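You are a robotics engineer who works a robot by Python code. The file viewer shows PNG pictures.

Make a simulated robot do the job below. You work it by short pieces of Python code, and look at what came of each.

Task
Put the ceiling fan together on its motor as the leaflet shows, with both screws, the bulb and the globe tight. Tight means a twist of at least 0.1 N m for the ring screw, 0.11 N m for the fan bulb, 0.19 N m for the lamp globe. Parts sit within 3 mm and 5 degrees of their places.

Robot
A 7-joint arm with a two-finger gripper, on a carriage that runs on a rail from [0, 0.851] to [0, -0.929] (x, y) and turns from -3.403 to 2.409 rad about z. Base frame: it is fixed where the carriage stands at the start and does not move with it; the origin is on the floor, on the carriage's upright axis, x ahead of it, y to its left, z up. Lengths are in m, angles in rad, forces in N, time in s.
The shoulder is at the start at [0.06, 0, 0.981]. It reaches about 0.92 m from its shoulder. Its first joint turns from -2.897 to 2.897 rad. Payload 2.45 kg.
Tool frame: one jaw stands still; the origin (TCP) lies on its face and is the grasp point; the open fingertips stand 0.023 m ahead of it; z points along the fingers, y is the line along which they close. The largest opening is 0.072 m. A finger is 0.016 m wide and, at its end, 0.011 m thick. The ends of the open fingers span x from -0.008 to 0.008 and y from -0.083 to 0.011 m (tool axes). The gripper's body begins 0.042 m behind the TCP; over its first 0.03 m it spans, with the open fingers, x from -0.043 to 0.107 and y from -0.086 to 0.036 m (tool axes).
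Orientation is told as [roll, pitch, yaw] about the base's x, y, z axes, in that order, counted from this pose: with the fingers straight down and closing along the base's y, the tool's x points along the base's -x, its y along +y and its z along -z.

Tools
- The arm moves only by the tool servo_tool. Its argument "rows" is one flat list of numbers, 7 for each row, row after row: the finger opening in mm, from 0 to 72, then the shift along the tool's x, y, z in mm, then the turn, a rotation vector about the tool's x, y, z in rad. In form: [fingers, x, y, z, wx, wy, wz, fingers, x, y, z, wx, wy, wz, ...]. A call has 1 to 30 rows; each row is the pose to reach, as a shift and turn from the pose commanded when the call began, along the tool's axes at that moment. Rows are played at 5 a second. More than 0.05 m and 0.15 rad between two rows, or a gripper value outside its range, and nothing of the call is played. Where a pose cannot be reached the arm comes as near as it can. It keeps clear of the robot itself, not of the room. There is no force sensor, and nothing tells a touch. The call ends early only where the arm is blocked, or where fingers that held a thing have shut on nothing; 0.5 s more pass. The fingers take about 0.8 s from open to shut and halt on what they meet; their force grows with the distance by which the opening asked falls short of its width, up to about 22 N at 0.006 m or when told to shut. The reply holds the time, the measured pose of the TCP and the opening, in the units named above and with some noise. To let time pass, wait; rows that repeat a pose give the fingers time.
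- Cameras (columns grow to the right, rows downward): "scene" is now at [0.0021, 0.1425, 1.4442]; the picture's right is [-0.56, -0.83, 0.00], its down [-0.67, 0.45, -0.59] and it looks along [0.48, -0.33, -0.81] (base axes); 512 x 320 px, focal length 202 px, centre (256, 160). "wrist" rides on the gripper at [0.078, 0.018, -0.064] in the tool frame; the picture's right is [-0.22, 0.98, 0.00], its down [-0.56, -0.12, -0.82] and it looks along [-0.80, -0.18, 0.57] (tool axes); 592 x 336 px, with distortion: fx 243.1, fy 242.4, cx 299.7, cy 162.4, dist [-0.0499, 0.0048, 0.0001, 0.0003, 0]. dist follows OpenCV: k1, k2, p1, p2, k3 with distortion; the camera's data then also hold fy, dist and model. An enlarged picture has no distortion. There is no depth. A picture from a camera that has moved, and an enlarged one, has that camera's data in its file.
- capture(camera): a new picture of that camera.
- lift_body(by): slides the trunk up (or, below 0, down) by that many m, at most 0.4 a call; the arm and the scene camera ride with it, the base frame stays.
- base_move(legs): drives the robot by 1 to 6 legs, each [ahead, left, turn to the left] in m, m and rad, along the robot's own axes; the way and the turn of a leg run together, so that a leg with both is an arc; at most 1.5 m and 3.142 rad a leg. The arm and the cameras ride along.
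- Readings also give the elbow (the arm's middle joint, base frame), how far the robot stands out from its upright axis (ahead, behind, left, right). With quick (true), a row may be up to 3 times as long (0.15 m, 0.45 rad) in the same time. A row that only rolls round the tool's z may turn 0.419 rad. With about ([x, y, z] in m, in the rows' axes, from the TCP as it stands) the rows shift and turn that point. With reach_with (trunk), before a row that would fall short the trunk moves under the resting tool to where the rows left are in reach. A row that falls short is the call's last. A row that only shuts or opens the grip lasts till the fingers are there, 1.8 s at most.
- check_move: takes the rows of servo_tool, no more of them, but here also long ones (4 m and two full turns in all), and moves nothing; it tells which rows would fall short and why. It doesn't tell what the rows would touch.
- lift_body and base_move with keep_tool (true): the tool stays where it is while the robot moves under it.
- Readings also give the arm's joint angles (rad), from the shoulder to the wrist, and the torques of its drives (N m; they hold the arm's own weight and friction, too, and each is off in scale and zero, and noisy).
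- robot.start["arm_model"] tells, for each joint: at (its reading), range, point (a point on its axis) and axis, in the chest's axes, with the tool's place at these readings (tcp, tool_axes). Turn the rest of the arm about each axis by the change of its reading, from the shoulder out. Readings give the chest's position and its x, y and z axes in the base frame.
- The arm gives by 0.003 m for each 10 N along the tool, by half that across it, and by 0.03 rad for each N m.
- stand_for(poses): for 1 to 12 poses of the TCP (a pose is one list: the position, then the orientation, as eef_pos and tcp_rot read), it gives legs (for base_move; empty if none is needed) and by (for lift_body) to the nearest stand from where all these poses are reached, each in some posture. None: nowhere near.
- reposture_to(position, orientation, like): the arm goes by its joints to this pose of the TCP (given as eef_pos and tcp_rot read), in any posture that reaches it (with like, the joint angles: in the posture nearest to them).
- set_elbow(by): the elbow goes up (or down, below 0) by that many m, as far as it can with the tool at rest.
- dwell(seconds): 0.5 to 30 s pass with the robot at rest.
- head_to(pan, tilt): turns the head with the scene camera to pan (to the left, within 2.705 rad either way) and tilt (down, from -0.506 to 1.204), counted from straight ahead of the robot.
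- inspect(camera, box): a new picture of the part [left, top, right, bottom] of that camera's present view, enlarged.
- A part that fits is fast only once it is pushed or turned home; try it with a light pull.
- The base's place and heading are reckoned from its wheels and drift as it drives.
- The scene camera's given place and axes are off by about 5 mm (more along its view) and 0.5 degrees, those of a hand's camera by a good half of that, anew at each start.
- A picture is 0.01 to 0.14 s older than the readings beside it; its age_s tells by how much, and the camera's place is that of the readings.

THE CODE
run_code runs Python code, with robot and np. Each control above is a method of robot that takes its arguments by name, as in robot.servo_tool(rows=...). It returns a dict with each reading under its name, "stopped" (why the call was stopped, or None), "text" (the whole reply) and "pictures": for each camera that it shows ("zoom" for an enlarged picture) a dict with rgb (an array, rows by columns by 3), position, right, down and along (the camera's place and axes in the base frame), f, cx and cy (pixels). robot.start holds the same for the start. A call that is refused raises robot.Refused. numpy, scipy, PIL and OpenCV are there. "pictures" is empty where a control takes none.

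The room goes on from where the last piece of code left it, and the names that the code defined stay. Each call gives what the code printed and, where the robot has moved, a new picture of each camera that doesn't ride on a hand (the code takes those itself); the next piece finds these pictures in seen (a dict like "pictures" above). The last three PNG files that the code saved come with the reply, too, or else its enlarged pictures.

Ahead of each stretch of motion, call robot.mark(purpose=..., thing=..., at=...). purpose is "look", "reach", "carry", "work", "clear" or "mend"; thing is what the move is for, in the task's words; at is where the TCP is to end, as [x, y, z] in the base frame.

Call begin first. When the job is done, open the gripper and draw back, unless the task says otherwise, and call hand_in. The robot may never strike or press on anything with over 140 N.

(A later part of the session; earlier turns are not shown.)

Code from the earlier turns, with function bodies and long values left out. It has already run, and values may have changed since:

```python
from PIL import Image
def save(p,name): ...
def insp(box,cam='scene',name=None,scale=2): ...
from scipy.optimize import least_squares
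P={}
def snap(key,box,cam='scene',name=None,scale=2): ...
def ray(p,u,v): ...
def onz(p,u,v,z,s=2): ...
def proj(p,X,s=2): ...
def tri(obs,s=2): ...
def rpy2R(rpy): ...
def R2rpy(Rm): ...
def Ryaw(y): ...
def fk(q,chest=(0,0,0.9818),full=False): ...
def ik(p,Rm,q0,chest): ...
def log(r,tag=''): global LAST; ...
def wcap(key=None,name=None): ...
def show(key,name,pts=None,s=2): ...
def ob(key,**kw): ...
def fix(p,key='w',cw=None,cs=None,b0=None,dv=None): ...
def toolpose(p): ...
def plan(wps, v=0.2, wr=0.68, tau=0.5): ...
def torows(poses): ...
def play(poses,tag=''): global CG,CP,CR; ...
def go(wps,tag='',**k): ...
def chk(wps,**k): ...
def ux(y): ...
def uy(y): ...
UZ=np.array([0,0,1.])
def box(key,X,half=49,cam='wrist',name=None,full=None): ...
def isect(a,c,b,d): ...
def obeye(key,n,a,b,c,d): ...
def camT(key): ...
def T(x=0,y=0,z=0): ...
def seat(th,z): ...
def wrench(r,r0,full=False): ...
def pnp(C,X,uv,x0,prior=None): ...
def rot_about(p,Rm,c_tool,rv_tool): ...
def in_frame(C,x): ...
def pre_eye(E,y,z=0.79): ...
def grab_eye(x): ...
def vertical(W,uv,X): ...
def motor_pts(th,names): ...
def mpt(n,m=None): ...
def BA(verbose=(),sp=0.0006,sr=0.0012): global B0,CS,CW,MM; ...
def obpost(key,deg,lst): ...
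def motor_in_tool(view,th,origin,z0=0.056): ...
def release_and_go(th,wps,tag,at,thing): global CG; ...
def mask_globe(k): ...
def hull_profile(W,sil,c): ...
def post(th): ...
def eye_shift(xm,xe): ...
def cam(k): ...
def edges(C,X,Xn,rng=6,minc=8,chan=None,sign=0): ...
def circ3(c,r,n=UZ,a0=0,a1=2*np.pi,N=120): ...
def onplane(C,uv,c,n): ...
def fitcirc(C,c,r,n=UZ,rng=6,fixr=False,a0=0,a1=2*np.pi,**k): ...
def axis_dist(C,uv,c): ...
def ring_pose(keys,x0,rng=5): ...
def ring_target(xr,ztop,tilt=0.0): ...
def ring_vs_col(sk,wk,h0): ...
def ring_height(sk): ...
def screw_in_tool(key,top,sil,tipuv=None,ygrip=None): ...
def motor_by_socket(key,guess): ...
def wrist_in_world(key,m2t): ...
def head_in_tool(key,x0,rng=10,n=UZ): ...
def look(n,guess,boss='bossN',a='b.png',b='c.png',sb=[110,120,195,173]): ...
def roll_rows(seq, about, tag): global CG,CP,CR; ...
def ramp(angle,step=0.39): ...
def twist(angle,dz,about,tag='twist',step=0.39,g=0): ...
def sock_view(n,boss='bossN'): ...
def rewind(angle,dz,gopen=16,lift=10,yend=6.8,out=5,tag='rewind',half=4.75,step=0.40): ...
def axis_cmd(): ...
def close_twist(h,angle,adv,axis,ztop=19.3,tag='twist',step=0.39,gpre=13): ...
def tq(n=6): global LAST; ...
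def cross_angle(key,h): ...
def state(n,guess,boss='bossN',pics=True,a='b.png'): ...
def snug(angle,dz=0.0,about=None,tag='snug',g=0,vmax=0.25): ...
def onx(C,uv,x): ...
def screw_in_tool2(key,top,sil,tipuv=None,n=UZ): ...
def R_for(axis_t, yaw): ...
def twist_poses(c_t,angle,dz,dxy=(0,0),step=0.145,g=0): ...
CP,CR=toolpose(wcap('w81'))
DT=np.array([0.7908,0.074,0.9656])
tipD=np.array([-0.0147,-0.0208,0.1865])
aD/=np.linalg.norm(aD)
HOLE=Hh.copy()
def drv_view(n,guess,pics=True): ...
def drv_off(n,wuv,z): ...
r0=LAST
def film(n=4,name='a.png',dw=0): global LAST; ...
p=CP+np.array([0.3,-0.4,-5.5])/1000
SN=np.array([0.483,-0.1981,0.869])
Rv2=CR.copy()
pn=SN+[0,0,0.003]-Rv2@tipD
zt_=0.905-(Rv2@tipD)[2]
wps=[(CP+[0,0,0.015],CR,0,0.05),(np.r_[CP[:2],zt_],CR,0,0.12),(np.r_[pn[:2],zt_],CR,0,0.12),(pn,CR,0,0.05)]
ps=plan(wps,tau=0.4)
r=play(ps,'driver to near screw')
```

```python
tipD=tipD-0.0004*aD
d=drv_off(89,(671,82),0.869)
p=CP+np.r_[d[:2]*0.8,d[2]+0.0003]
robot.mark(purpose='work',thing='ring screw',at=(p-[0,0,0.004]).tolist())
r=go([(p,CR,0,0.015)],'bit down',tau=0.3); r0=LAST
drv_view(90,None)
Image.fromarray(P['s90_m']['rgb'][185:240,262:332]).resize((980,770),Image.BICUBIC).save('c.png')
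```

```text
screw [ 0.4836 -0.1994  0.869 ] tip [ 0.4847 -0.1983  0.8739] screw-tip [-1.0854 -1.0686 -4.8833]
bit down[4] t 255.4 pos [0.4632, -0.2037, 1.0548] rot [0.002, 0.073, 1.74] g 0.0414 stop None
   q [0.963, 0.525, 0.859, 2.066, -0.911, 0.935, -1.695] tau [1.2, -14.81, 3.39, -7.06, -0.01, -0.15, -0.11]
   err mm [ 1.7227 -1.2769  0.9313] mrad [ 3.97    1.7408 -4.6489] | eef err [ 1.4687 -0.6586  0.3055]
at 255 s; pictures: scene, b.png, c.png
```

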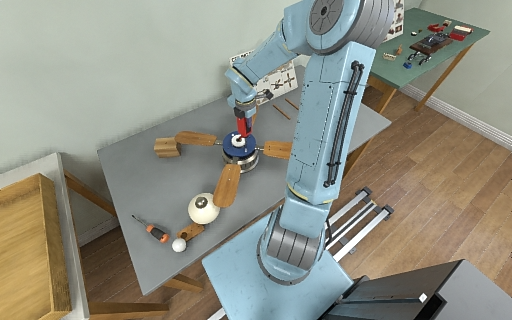

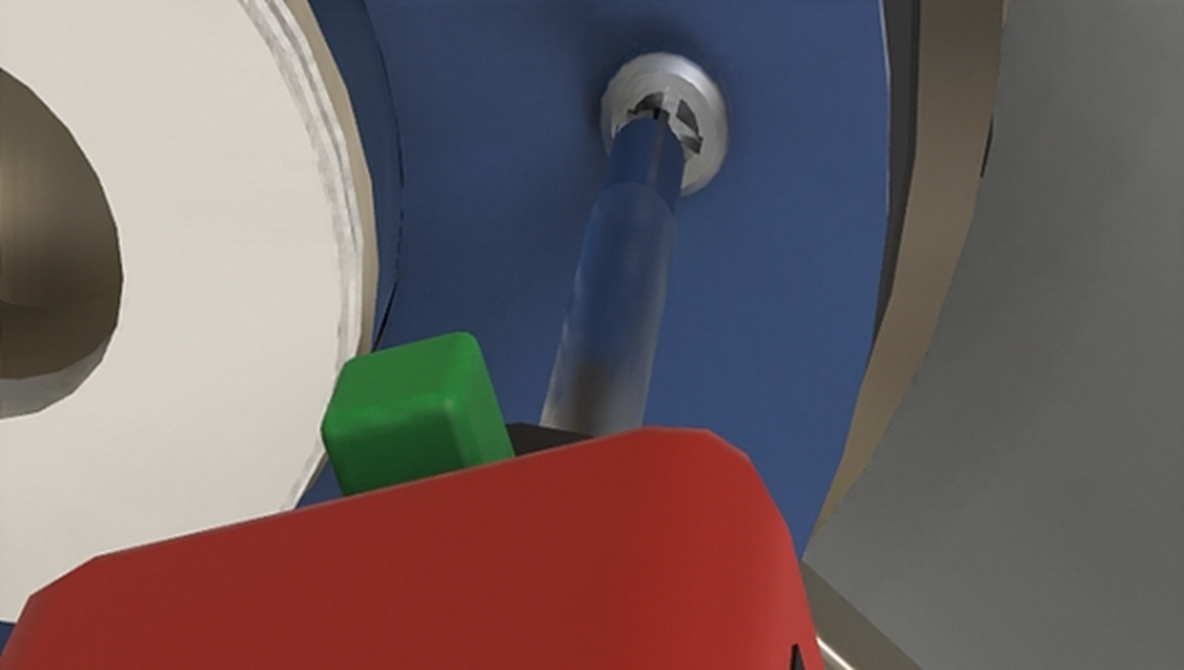

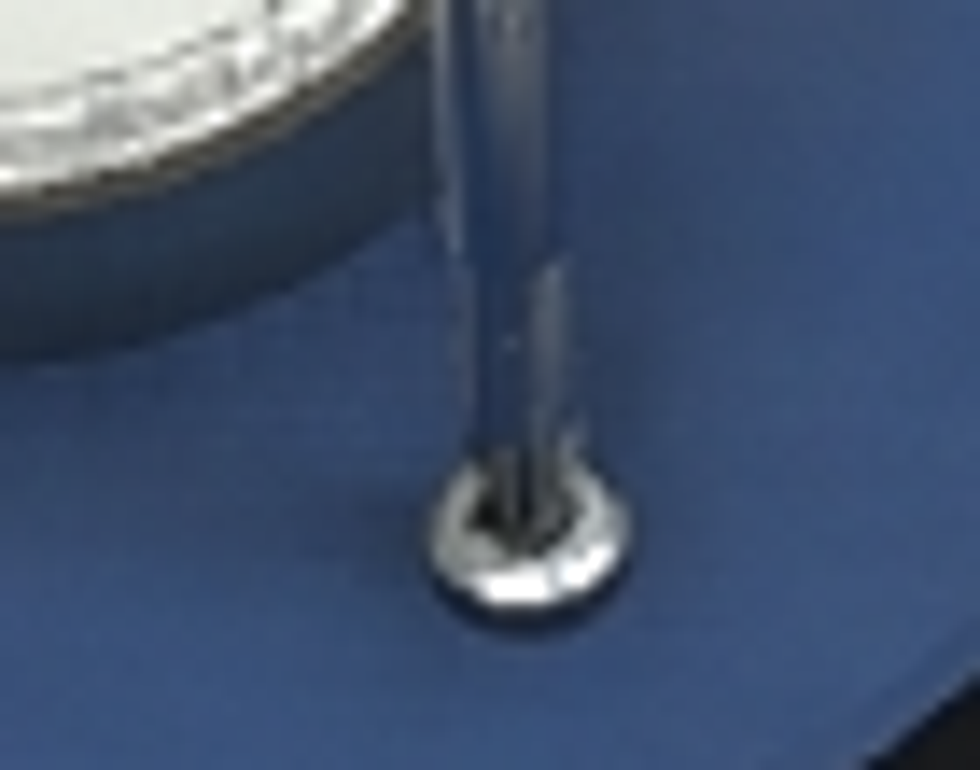

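```python
p=CP+np.array([0.2,0,-6.6])/1000
robot.mark(purpose='work',thing='ring screw',at=p.tolist())
r=go([(p,CR,0,0.008)],'drive s1',tau=0.2); print(wrench(r,r0))
film(3,dw=0.5); print(wrench(LAST,r0))
drv_view(91,None)
```

```text
drive s1[6] t 257.0 pos [0.4631, -0.2036, 1.0528] rot [-0.001, 0.075, 1.749] g 0.0414 stop None
   q [0.96, 0.529, 0.855, 2.073, -0.918, 0.927, -1.693] tau [1.22, -11.43, 2.34, -4.97, 0.06, -0.19, 0.1]
   err mm [ 2.374  -0.9614  4.1968] mrad [ 0.668  -1.2309  5.4235] | eef err [ 1.1687 -0.5586  4.9055]
[ 0.3115  0.0241 -9.5515]
258.0 [0.4631, -0.2036, 1.0526] [0.0, 0.074, 1.764] [1.29, -11.44, 1.88, -5.02, 0.59, -0.05, 0.47]
None 258.5 [0.463, -0.2035, 1.0526] [-0.001, 0.079, 1.761] [1.08, -12.01, 1.76, -4.57, 0.5, -0.07, 0.34]
None 259.0 [0.463, -0.2035, 1.0526] [-0.003, 0.08, 1.757] [1.15, -11.8, 1.98, -4.88, 0.54, -0.11, 0.32]
None [-0.5595  1.3342 -9.3086]
at 259 s; pictures: scene, a.png, b.png, c.png
```

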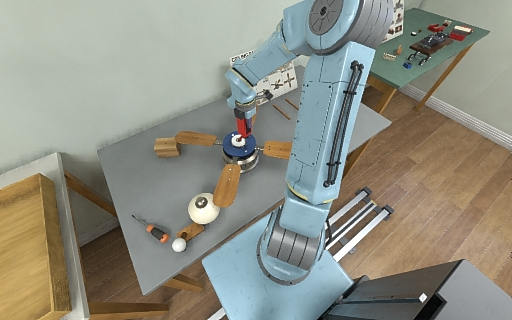

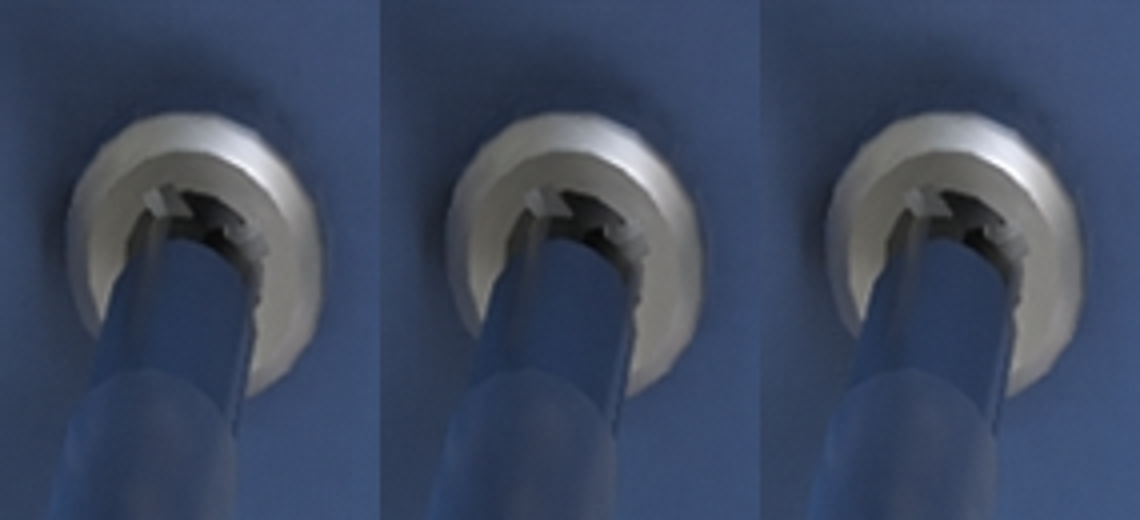

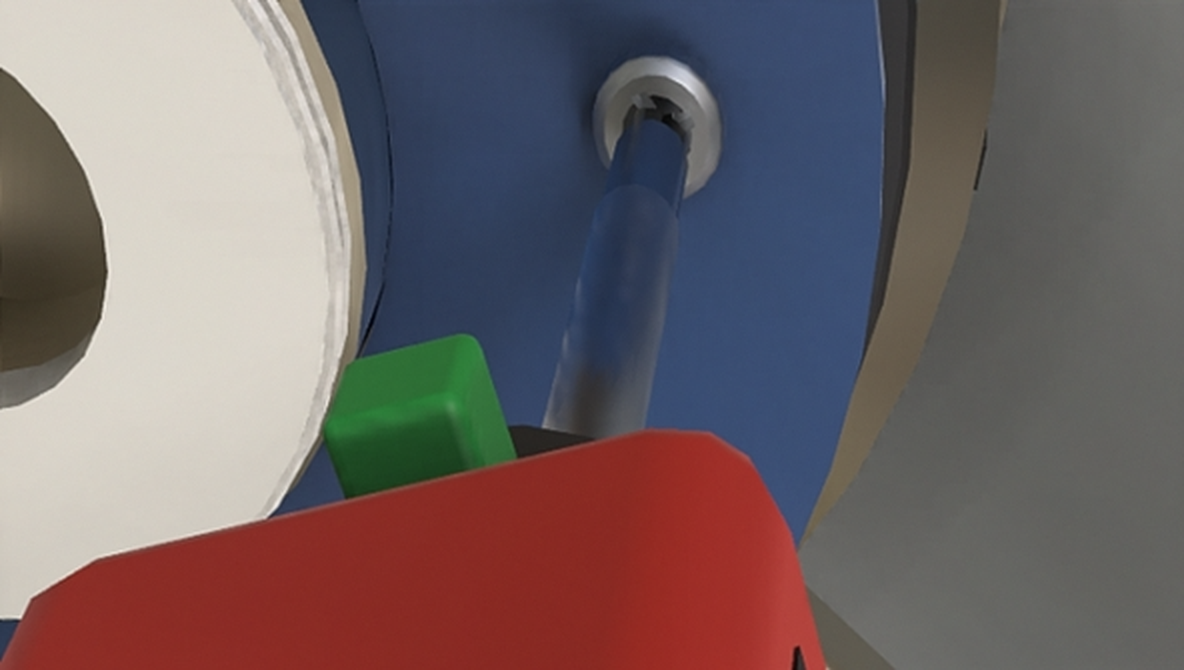

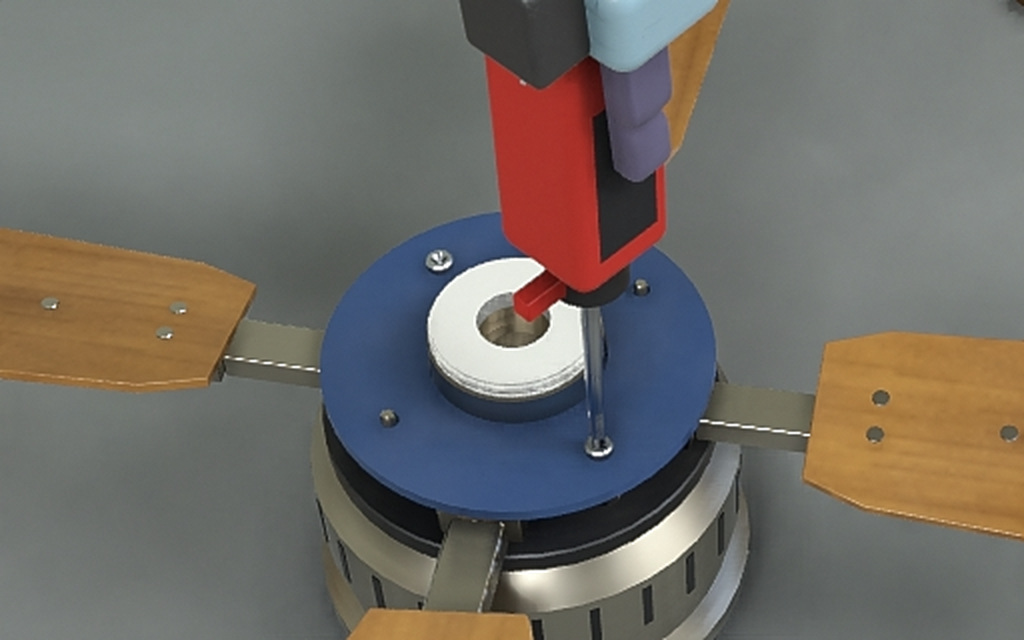

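```python
Rb_=R_for(aD,np.radians(151.3)); pb=HOLE+[-0.0005,0.0005,0.008]-Rb_@tipD
robot.mark(purpose='carry',thing='screwdriver',at=(pb-[0,0,0.07]).tolist())
wps=[(CP+[0,0,0.015],CR,0,0.05),(np.r_[CP[:2],zt_+0.003],CR,0,0.12),(np.r_[pb[:2]*0.45+CP[:2]*0.55,zt_],R_for(aD,np.radians(125)),0,0.18),(np.r_[pb[:2]-0.004,1.068],Rb_,0,0.18),(pb,Rb_,0,0.08)]
ps=plan(wps,tau=0.4); print(np.array([p_+R_@tipD for p_,R_,g_ in ps])); t_=chk(wps,tau=0.4)
X,e=tri([(fix(P['s91_m'],'s'),50,303),(fix(P['s91_m'],'s'),50,303)]) if False else (None,None)
```

```text
[[ 0.4823 -0.199   0.8636]
 [ 0.4823 -0.199   0.8711]
 [ 0.4824 -0.1989  0.8875]
 [ 0.4896 -0.1926  0.9026]
 [ 0.5091 -0.1753  0.9078]
 [ 0.5351 -0.1524  0.9073]
 [ 0.5609 -0.1294  0.9067]
 [ 0.588  -0.1053  0.9061]
 [ 0.6136 -0.0826  0.9052]
 [ 0.6391 -0.06    0.9028]
 [ 0.6646 -0.0376  0.8992]
 [ 0.6901 -0.0153  0.8955]
 [ 0.7155  0.0069  0.8918]
 [ 0.7421  0.0303  0.8879]
 [ 0.7669  0.0519  0.8839]
 [ 0.783   0.066   0.876 ]
 [ 0.7878  0.0703  0.8628]
 [ 0.7887  0.0712  0.8478]
 [ 0.7897  0.0722  0.8321]
 [ 0.7904  0.0729  0.8212]
 [ 0.7906  0.0731  0.8175]]
21 rows; every row is in reach
at 259 s; pictures: scene
```

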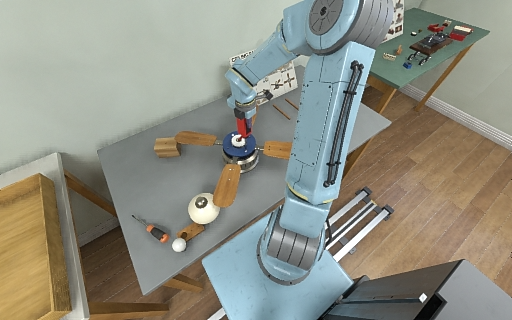

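```python
wps[3]=(np.r_[pb[:2]-0.004,1.074],Rb_,0,0.18); t_=chk(wps,tau=0.4)
if 'every row' in t_:
    r=go(wps,'driver back',tau=0.4); r0=LAST
    wcap('w92'); snap('w92_d',[222,0,321,56],'wrist','b.png'); box('s92_d',DT-[0,0,0.08],43,'scene','c.png',full=P['s82'])
```

```text
21 rows; every row is in reach
driver back[21] t 263.7 pos [0.7817, 0.0534, 1.006] rot [0.001, 0.078, 2.64] g 0.0414 stop None
   q [-0.028, 1.265, 0.695, 0.536, -1.23, 1.682, -2.798] tau [0.63, -28.63, 2.61, -7.75, 0.09, -0.07, -0.1]
   err mm [ 1.8034 -1.2918  1.7677] mrad [-2.0887  0.1963 -2.3402] | eef err [ 0.6737 -1.2351  1.8271]
at 264 s; pictures: scene, b.png, c.png
```

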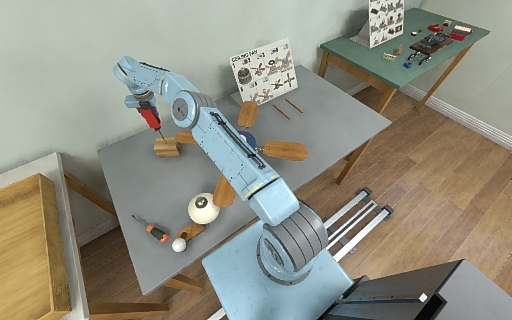

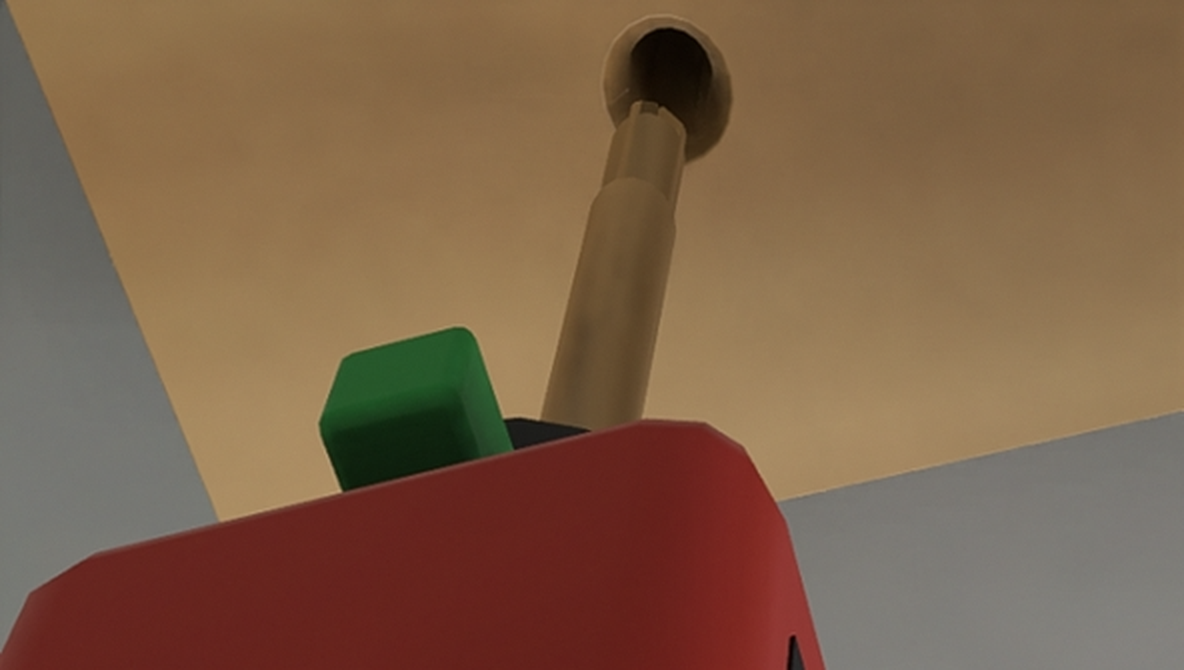

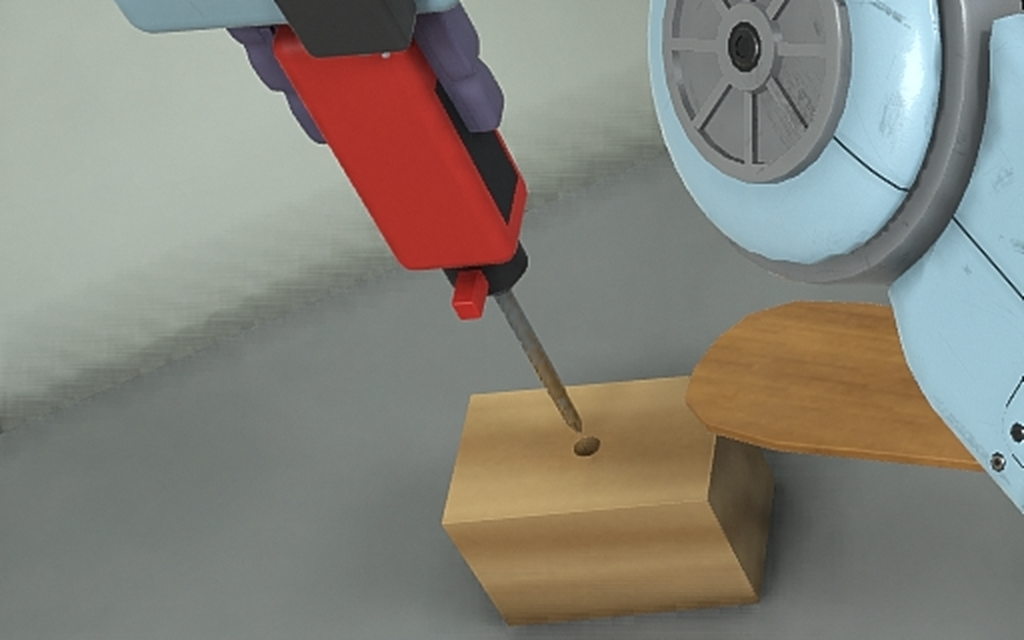

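```python
d=drv_off(92,(668,90),0.8095)
p=np.r_[CP[:2]+d[:2]*0.7,0.9320]
robot.mark(purpose='carry',thing='screwdriver',at=p.tolist())
r=go([(np.r_[p[:2],CP[2]-0.007],CR,0,0.02),(np.r_[p[:2],CP[2]-0.025],CR,0,0.03),(p+[0,0,0.006],CR,0,0.05),(p,CR,0,0.02)],'driver in',tau=0.4); print(wrench(r,r0))
wcap('w93'); snap('w93_d',[200,0,340,80],'wrist','b.png'); box('s93_d',DT-[0,0,0.09],43,'scene','c.png',full=P['s82'])
```

```text
screw [0.7915 0.0718 0.8095] tip [0.7924 0.0714 0.8192] screw-tip [-0.9091  0.3959 -9.7227]
driver in[13] t 266.6 pos [0.7806, 0.0536, 0.9336] rot [0.003, 0.076, 2.64] g 0.0414 stop None
   q [0.005, 1.354, 0.761, 0.613, -1.278, 1.538, -2.679] tau [0.74, -28.09, 3.66, -6.82, 0.2, -0.13, -0.06]
   err mm [ 1.4762 -0.5633  1.5461] mrad [-0.0697  2.0494 -1.6796] | eef err [ 0.2101 -1.3122  1.6   ]
[ 0.2689  1.0292 -1.0078]
at 267 s; pictures: scene, b.png, c.png
```

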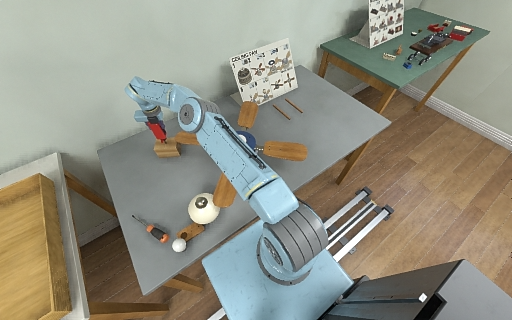

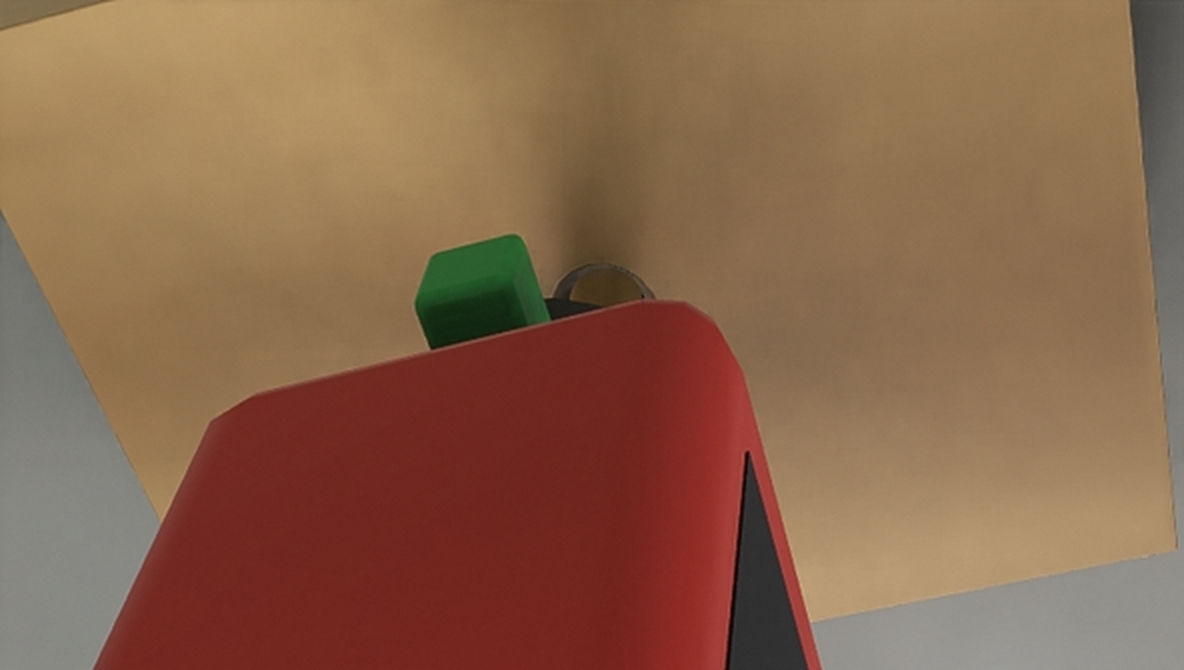

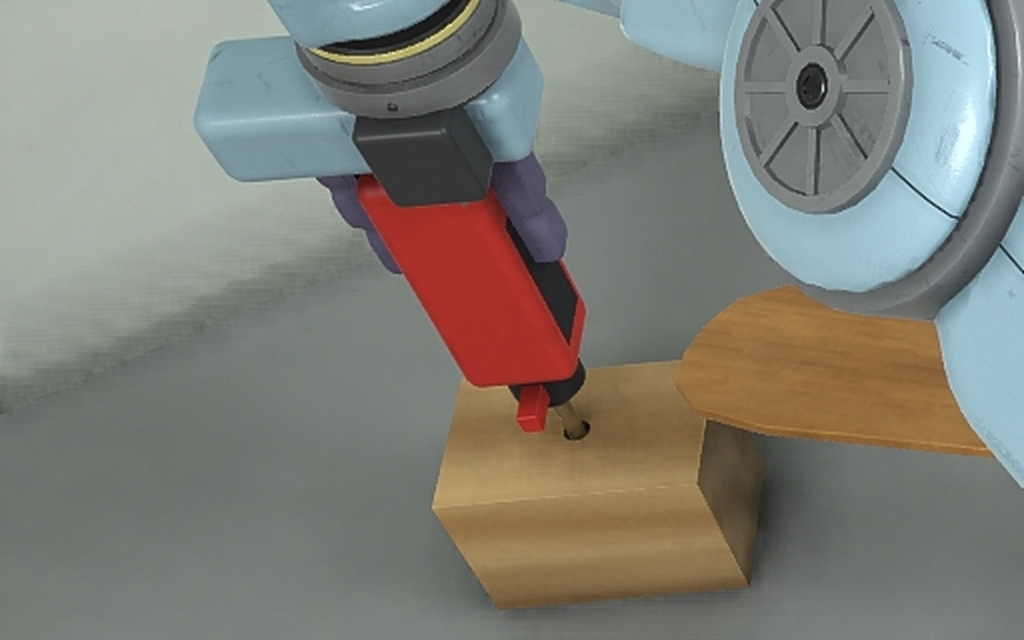

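```python
show('w70_b','a.png'); show('w81_b','b.png'); box('s93_b',np.array([0.312,0.213,0.78]),43,'scene','c.png',full=P['s82'])
```

```text
at 267 s; pictures: a.png, b.png, c.png
```

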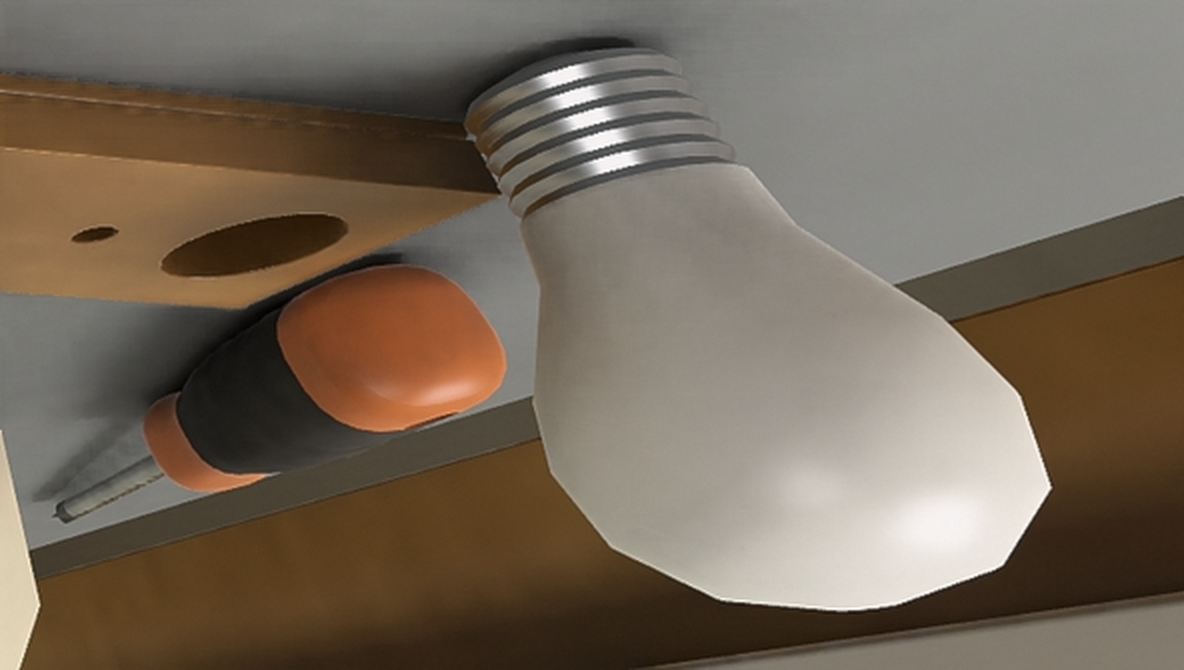

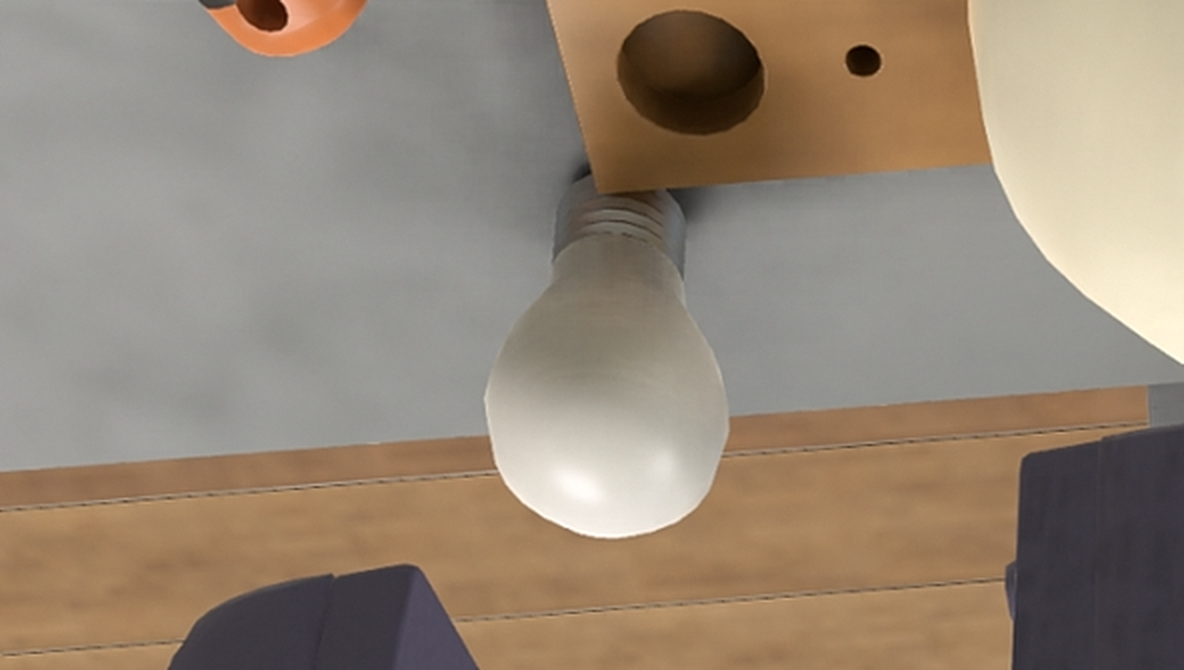

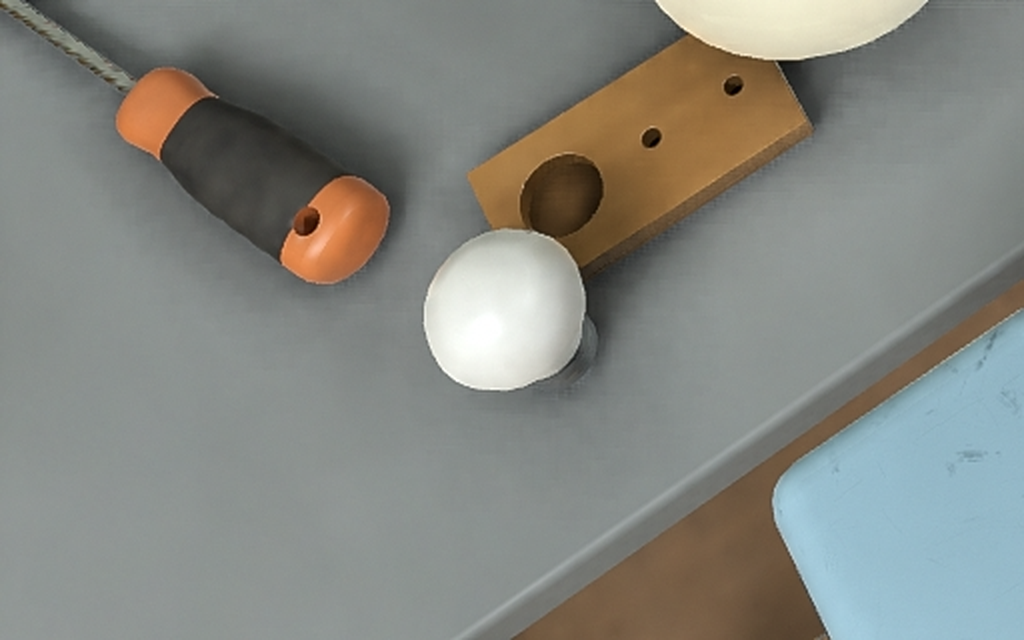

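```python
pairs={'w70_b':[((466,128),(668,56)),((521,226),(750,168)),((540,290),(799,227)),((533,398),(940,315)),((551,473),(1018,393)),((610,546),(1051,487)),((722,601),(1003,566))],
'w82_b':[None,((527,256),(647,237)),((528,298),(661,279)),((508,365),(712,345)),((504,412),(731,390)),((524,473),(730,455)),None],
'w81_b':[None,((553,262),(684,262)),None,None,((485,400),(729,420)),None,None]}
def sd(C,uv,c):
    o,d=ray(C,uv[0]/2,uv[1]/2); n_=np.array([-d[1],d[0]])/np.linalg.norm(d[:2]); return (c[:2]-o[:2])@n_
for i in range(7):
    L=[(cam(k),v[i]) for k,v in pairs.items() if v[i]]
    if len(L)>1:
        s=least_squares(lambda c:[500*(sd(C,a_,c)+sd(C,b_,c)) for C,(a_,b_) in L],[0.312,0.213],x_scale=0.001); print(i,s.x,s.fun)
L=[(cam(k),x_) for k,v in pairs.items() for x_ in v if x_]
s=least_squares(lambda c:[500*(sd(C,a_,c)+sd(C,b_,c)) for C,(a_,b_) in L],[0.312,0.213],x_scale=0.001); BC=np.r_[s.x,0.7395]; print(BC)
for k,v in pairs.items():
    print(k,[(axis_dist(cam(k),x_[0],BC),axis_dist(cam(k),x_[1],BC)) for x_ in v if x_])
print(axis_dist(cam('w70_b'),(870,609),BC),axis_dist(cam('w82_b'),(628,523),BC))
print(onz(cam('s93_b'),504,309,0.80))
```

```text
1 [0.3093 0.2106] [ 0.0218 -0.1679  0.1717]
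2 [0.3096 0.2104] [-0.  0.]
3 [0.3093 0.21  ] [0. 0.]
4 [0.3096 0.2105] [ 0.0275 -0.2123  0.2171]
5 [0.3097 0.2107] [ 0. -0.]
[0.3095 0.2104 0.7395]
w70_b [((np.float64(12.72), np.float64(0.7438)), (np.float64(12.01), np.float64(0.7421))), ((np.float64(12.47), np.float64(0.761)), (np.float64(12.99), np.float64(0.7612))), ((np.float64(14.07), np.float64(0.7711)), (np.float64(13.96), np.float64(0.7708))), ((np.float64(20.69), np.float64(0.7864)), (np.float64(20.75), np.float64(0.786))), ((np.float64(22.78), np.float64(0.7971)), (np.float64(22.66), np.float64(0.797))), ((np.float64(20.54), np.float64(0.8079)), (np.float64(20.4), np.float64(0.8082))), ((np.float64(12.54), np.float64(0.8165)), (np.float64(12.91), np.float64(0.8163)))]
w82_b [((np.float64(12.46), np.float64(0.7606)), (np.float64(12.75), np.float64(0.7599))), ((np.float64(13.76), np.float64(0.7706)), (np.float64(13.8), np.float64(0.7702))), ((np.float64(20.14), np.float64(0.7856)), (np.float64(21.06), np.float64(0.7868))), ((np.float64(22.5), np.float64(0.7961)), (np.float64(22.82), np.float64(0.7973))), ((np.float64(20.52), np.float64(0.8098)), (np.float64(19.93), np.float64(0.8111)))]
w81_b [((np.float64(12.78), np.float64(0.7588)), (np.float64(12.32), np.float64(0.7537))), ((np.float64(22.84), np.float64(0.7996)), (np.float64(22.32), np.float64(0.7969)))]
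(np.float64(0.13), np.float64(0.8194)) (np.float64(2.06), np.float64(0.8226))
[0.3089 0.2106 0.8   ]
at 267 s; pictures: none, as the robot has not moved
```

```python
Rb=Ryaw(np.radians(190)); EQ=np.r_[BC[:2],0.797]; eq_t=np.array([0,-0.0227,0.006])
gb=EQ-Rb@eq_t; preb=gb+0.008*Rb[:,1]+[0,0,0.055]; DZ=0.20
up_=T(0,6,0)+[0,0,0.075]
wps1=[(CP,CR,47),(T(0,5,0)+[0,0,0.004],CR,56,0.03),(up_,CR,58,0.1)]
wps2=[(up_+[-0.06,0.015,0.035],CR,60),(preb+[0,0,DZ],Rb,64)]
print(gb,preb); chk(wps1+wps2)
```

```text
[0.3135 0.1881 0.803 ] [0.3148 0.1802 0.858 ]
23 rows; every row is in reach
at 267 s; pictures: scene
```

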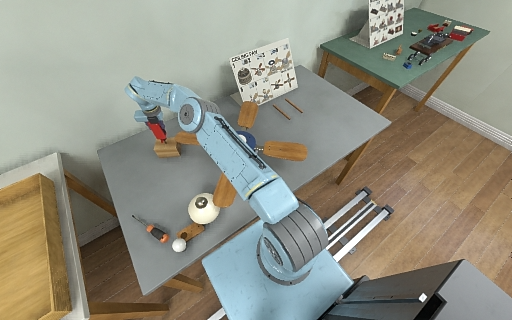

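```python
robot.mark(purpose='clear',thing='screwdriver',at=up_.tolist())
CG=53; ps=[(CP,CR,53)]+plan([(T(0,5,0)+[0,0,0.005],CR,53,0.04),(up_,CR,57,0.12)],tau=0.3)
r=play(ps,'release driver')
wcap('w94'); snap('w94_d',[150,20,350,134],'wrist','c.png')
W=fix(P['w94_d'],'w'); print(proj(W,DT))
robot.mark(purpose='reach',thing='fan bulb',at=gb.tolist())
r=go(wps2,'to bulb')
wcap('w95','a.png'); print(proj(fix(P['w95'],'w'),EQ)); print(r['text'])
```

```text
release driver[7] t 268.7 pos [0.7797, 0.0494, 1.008] rot [0.001, 0.078, 2.64] g 0.0558 stop None
   q [-0.005, 1.257, 0.726, 0.571, -1.257, 1.672, -2.78] tau [1.16, -26.86, 2.66, -6.83, 0.12, -0.06, -0.11]
   err mm [ 1.419  -0.5135  2.5158] mrad [-0.5694  0.1656 -0.2817] | eef err [ 2.1914 -0.2493  1.    ]
[[581.8297 488.1616]]
to bulb[15] t 272.2 pos [0.3167, 0.18, 1.0594] rot [0.0, 0.005, -2.968] g 0.0646 stop None
   q [0.258, 0.581, 1.325, 2.304, -1.058, 0.993, -1.99] tau [1.48, -9.96, 3.86, -5.46, 0.12, -0.06, -0.12]
   err mm [ 1.4657 -0.7793  2.9471] mrad [ 1.0379 -4.4599 -1.5447] | eef err [ 1.8547 -0.2046  1.4   ]
[[536.892  -58.3171]]
time: 272.2
eef_pos: [0.3167, 0.18, 1.0594]
tcp_rot: [0.0, 0.005, -2.968]
grip_width: 0.0646
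joint angles: [0.258, 0.581, 1.325, 2.304, -1.058, 0.993, -1.99]
joint torques: [1.48, -9.96, 3.86, -5.46, 0.12, -0.06, -0.12]
elbow: [0.2945, -0.0863, 1.4338]
joints allow a turn about the tool's z of: [6.283, -1.047]
trunk travel left (down, up): [-0.584, 0.006]
robot x, y, heading: [0.0005, -0.0568, -0.016]
stands out: [0.42, 0.228, 1.118, 1.087]
chest position: [-0.0008, -0.0538, 1.1003]
chest axes: [[0.9998, -0.0185, -0.0001], [0.0185, 0.9998, 0.0], [0.0001, 0.0, 1.0]]
head pan, tilt: [-0.595, 0.946]
at 272 s; pictures: scene, c.png, a.png
```

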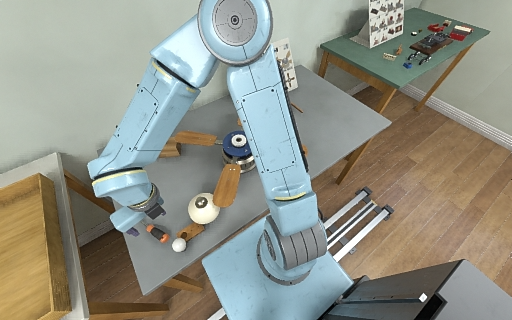

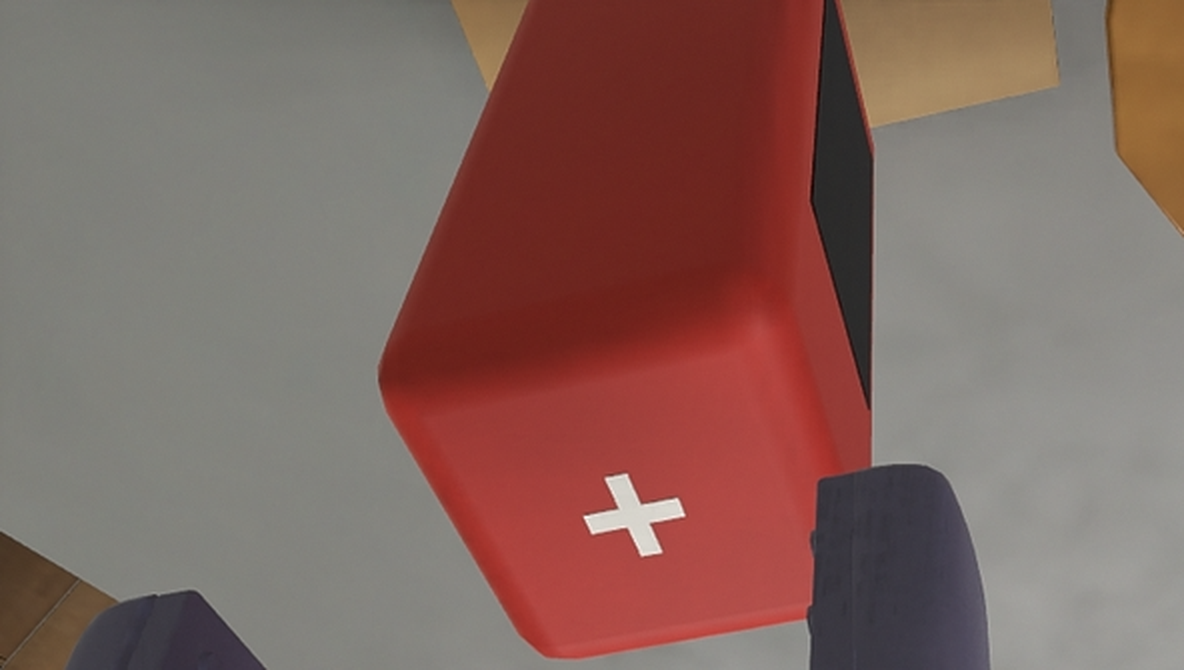

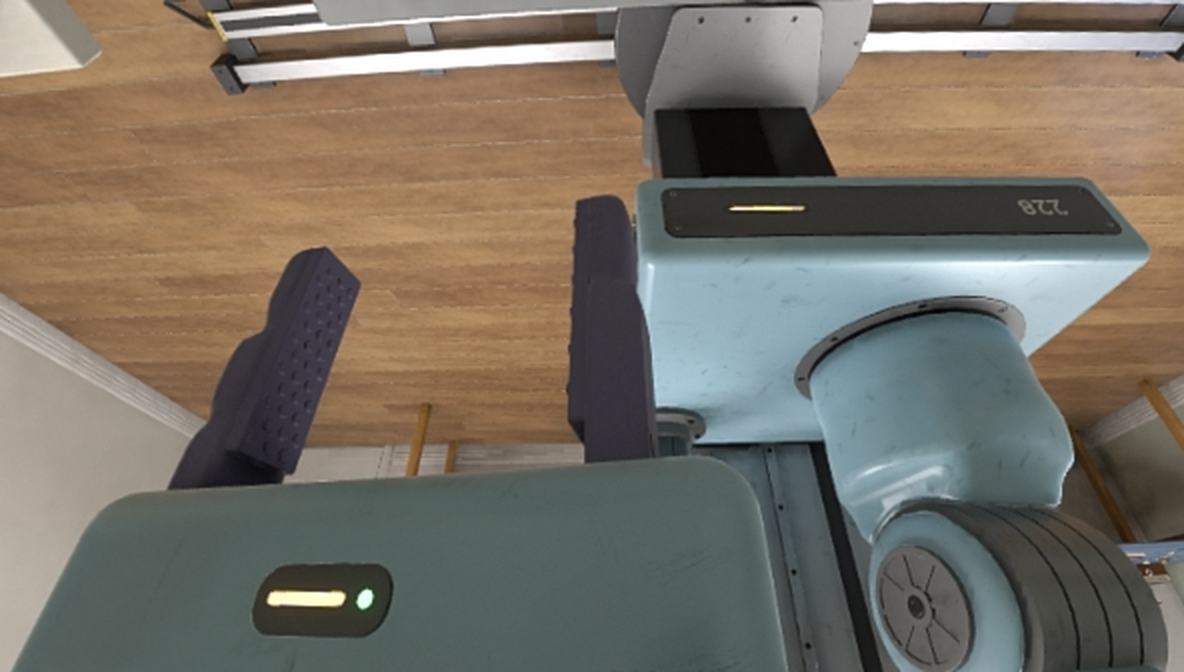

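```python
r=log(robot.lift_body(by=-DZ),'lower'); CP=CP+[0,0,-DZ]
tp,tR=toolpose(wcap('w96','a.png')); print(CP,tp,r['eef_pos']); print(r['text'])
box('w96_b',EQ-[0,0,0.015],90,name='b.png')
```

```text
lower t 275.3 pos [0.3168, 0.1786, 0.8607] rot [-0.001, 0.005, -2.968] g 0.0646 stop None
   q [0.265, 0.593, 1.339, 2.304, -1.072, 1.005, -1.981] tau [0.91, -10.28, 3.68, -4.94, -0.03, -0.22, -0.03]
[0.3148 0.1802 0.858 ] [0.3155 0.1781 0.8605] [0.3168, 0.1786, 0.8607]
time: 275.3
eef_pos: [0.3168, 0.1786, 0.8607]
tcp_rot: [-0.001, 0.005, -2.968]
grip_width: 0.0646
joint angles: [0.265, 0.593, 1.339, 2.304, -1.072, 1.005, -1.981]
joint torques: [0.91, -10.28, 3.68, -4.94, -0.03, -0.22, -0.03]
elbow: [0.2956, -0.0887, 1.2323]
trunk travel left (down, up): [-0.384, 0.206]
robot x, y, heading: [0.0006, -0.0568, -0.016]
stands out: [0.42, 0.228, 1.118, 1.087]
chest position: [-0.0014, -0.0543, 0.9009]
chest axes: [[0.9998, -0.0185, 0.0], [0.0185, 0.9998, 0.0], [0.0, 0.0, 1.0]]
head pan, tilt: [-0.595, 0.946]
at 275 s; pictures: scene, a.png, b.png
```

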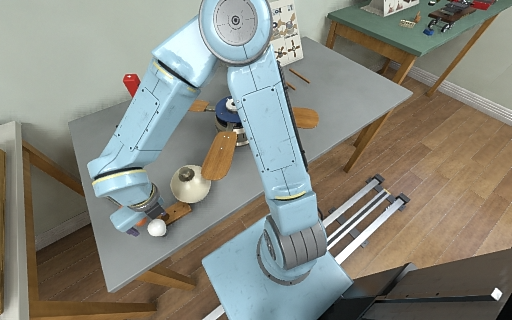

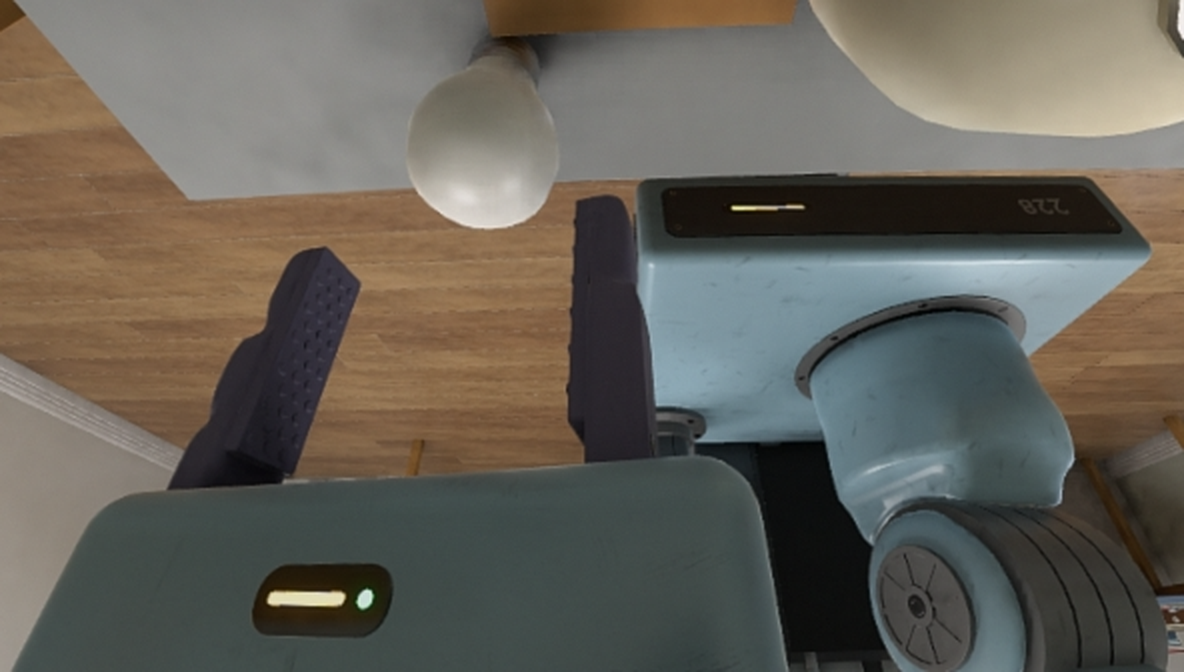

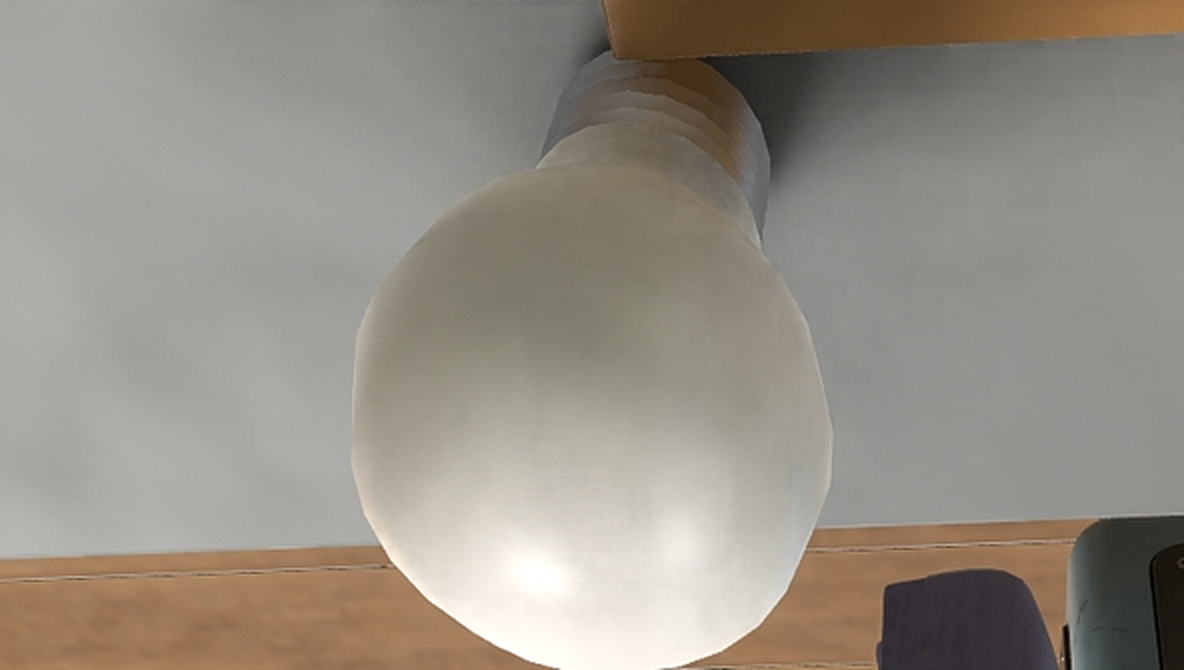

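```python
BP=np.array([(12.4,-54),(13.2,-52),(13.2,-38),(12.7,-36),(14.0,-26),(20.75,-10.8),(22.75,0),(20.5,11),(12.8,19.4),(0.01,22.6)])/1000
def dense(PF,st=0.0005):
    out=[]
    for a_,b_ in zip(PF[:-1],PF[1:]):
        n_=max(1,int(np.linalg.norm(b_-a_)/st)); out+=list(a_+(b_-a_)*(np.arange(n_)/n_)[:,None])
    return np.array(out+[PF[-1]])
def lathe_res(C,uvs,c,up,PD):
    res=[]
    for uv in uvs:
        o,d=ray(C,uv[0]/2,uv[1]/2); t=(PD[:,1]-(o-c)@up)/(d@up); X=o-c+t[:,None]*d-PD[:,1:2]*up; rho=np.linalg.norm(X,axis=1)
        er=X/rho[:,None]; tg=np.cross(up,er); n_=np.cross(tg,d); n_/=np.linalg.norm(n_,axis=1)[:,None]
        i=np.argmin(rho-PD[:,0]); res.append(1000*(rho[i]-PD[i,0])*abs(er[i]@n_[i]))
    return np.array(res)
def lathe_fit(obs,c0,up0,PF,wt=0.002,prior=None):
    PD=dense(PF); e1=np.cross([0,1,0],up0); e1/=np.linalg.norm(e1); e2=np.cross(up0,e1)
    def U(x): u_=up0+x[3]*e1+x[4]*e2; return u_/np.linalg.norm(u_)
    f=lambda x:np.r_[np.concatenate([lathe_res(C,uv,x[:3],U(x),PD) for C,uv in obs])/0.15,x[3:]/wt,[] if prior is None else prior(x)]
    s=least_squares(f,np.r_[c0,0,0],x_scale=[1e-3]*3+[0.01]*2,loss='soft_l1'); print('c',1000*s.x[:3],'up',U(s.x),'res',(0.15*s.fun).round(1)); return s.x[:3],U(s.x)
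uv96=[(556,105),(543,152),(500,178),(445,213),(385,277),(357,335),(351,450),(362,512),(410,588),(500,655),(700,660),(780,597),(828,480),(832,430),(808,327),(775,268),(771,170),(762,130)]
tp,tR=toolpose(P['w96_b']); cb,ub=lathe_fit([(camT('w96_b'),uv96)],tR.T@(EQ-tp),tR.T@UZ,BP); print(1000*tR.T@(EQ-tp), tp+tR@cb)
```

```text
c [ -1.1312 -31.2923  63.0547] up [ 0.0054 -0.0025 -1.    ] res [-0.2 -0.5  0.1 -0.  -0.   0.  -0.1  0.   0.3  0.4 -0.1 -0.2 -0.2  0.1  0.1  0.1 -0.2 -0.  -0.1 -0. ]
[ -0.5897 -32.7876  63.5901] [0.3092 0.2089 0.7975]
at 275 s; pictures: none, as the robot has not moved
```

```python
p=T(-0.6,-31.3+26.0,63.1-6-1.0)
robot.mark(purpose='reach',thing='fan bulb',at=T(-0.6,-8.6,56).tolist())
r=go([(T(-0.6,-1.5,40),CR,60,0.1),(p,CR,55,0.05)],'around bulb',tau=0.4)
wcap('w97','a.png'); snap('w97_b',[130,30,380,172],'wrist','b.png')
```

```text
around bulb[6] t 276.7 pos [0.3146, 0.1846, 0.8052] rot [-0.001, 0.002, -2.97] g 0.0558 stop None
   q [0.105, 0.674, 1.148, 2.351, -1.222, 0.874, -1.777] tau [1.42, -12.38, 4.13, -3.83, 0.05, -0.16, -0.07]
   err mm [ 1.2176 -0.3067  2.1729] mrad [-1.391  -0.2686 -4.5983] | eef err [ 1.266  -0.7199  3.3   ]
at 277 s; pictures: scene, a.png, b.png
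```

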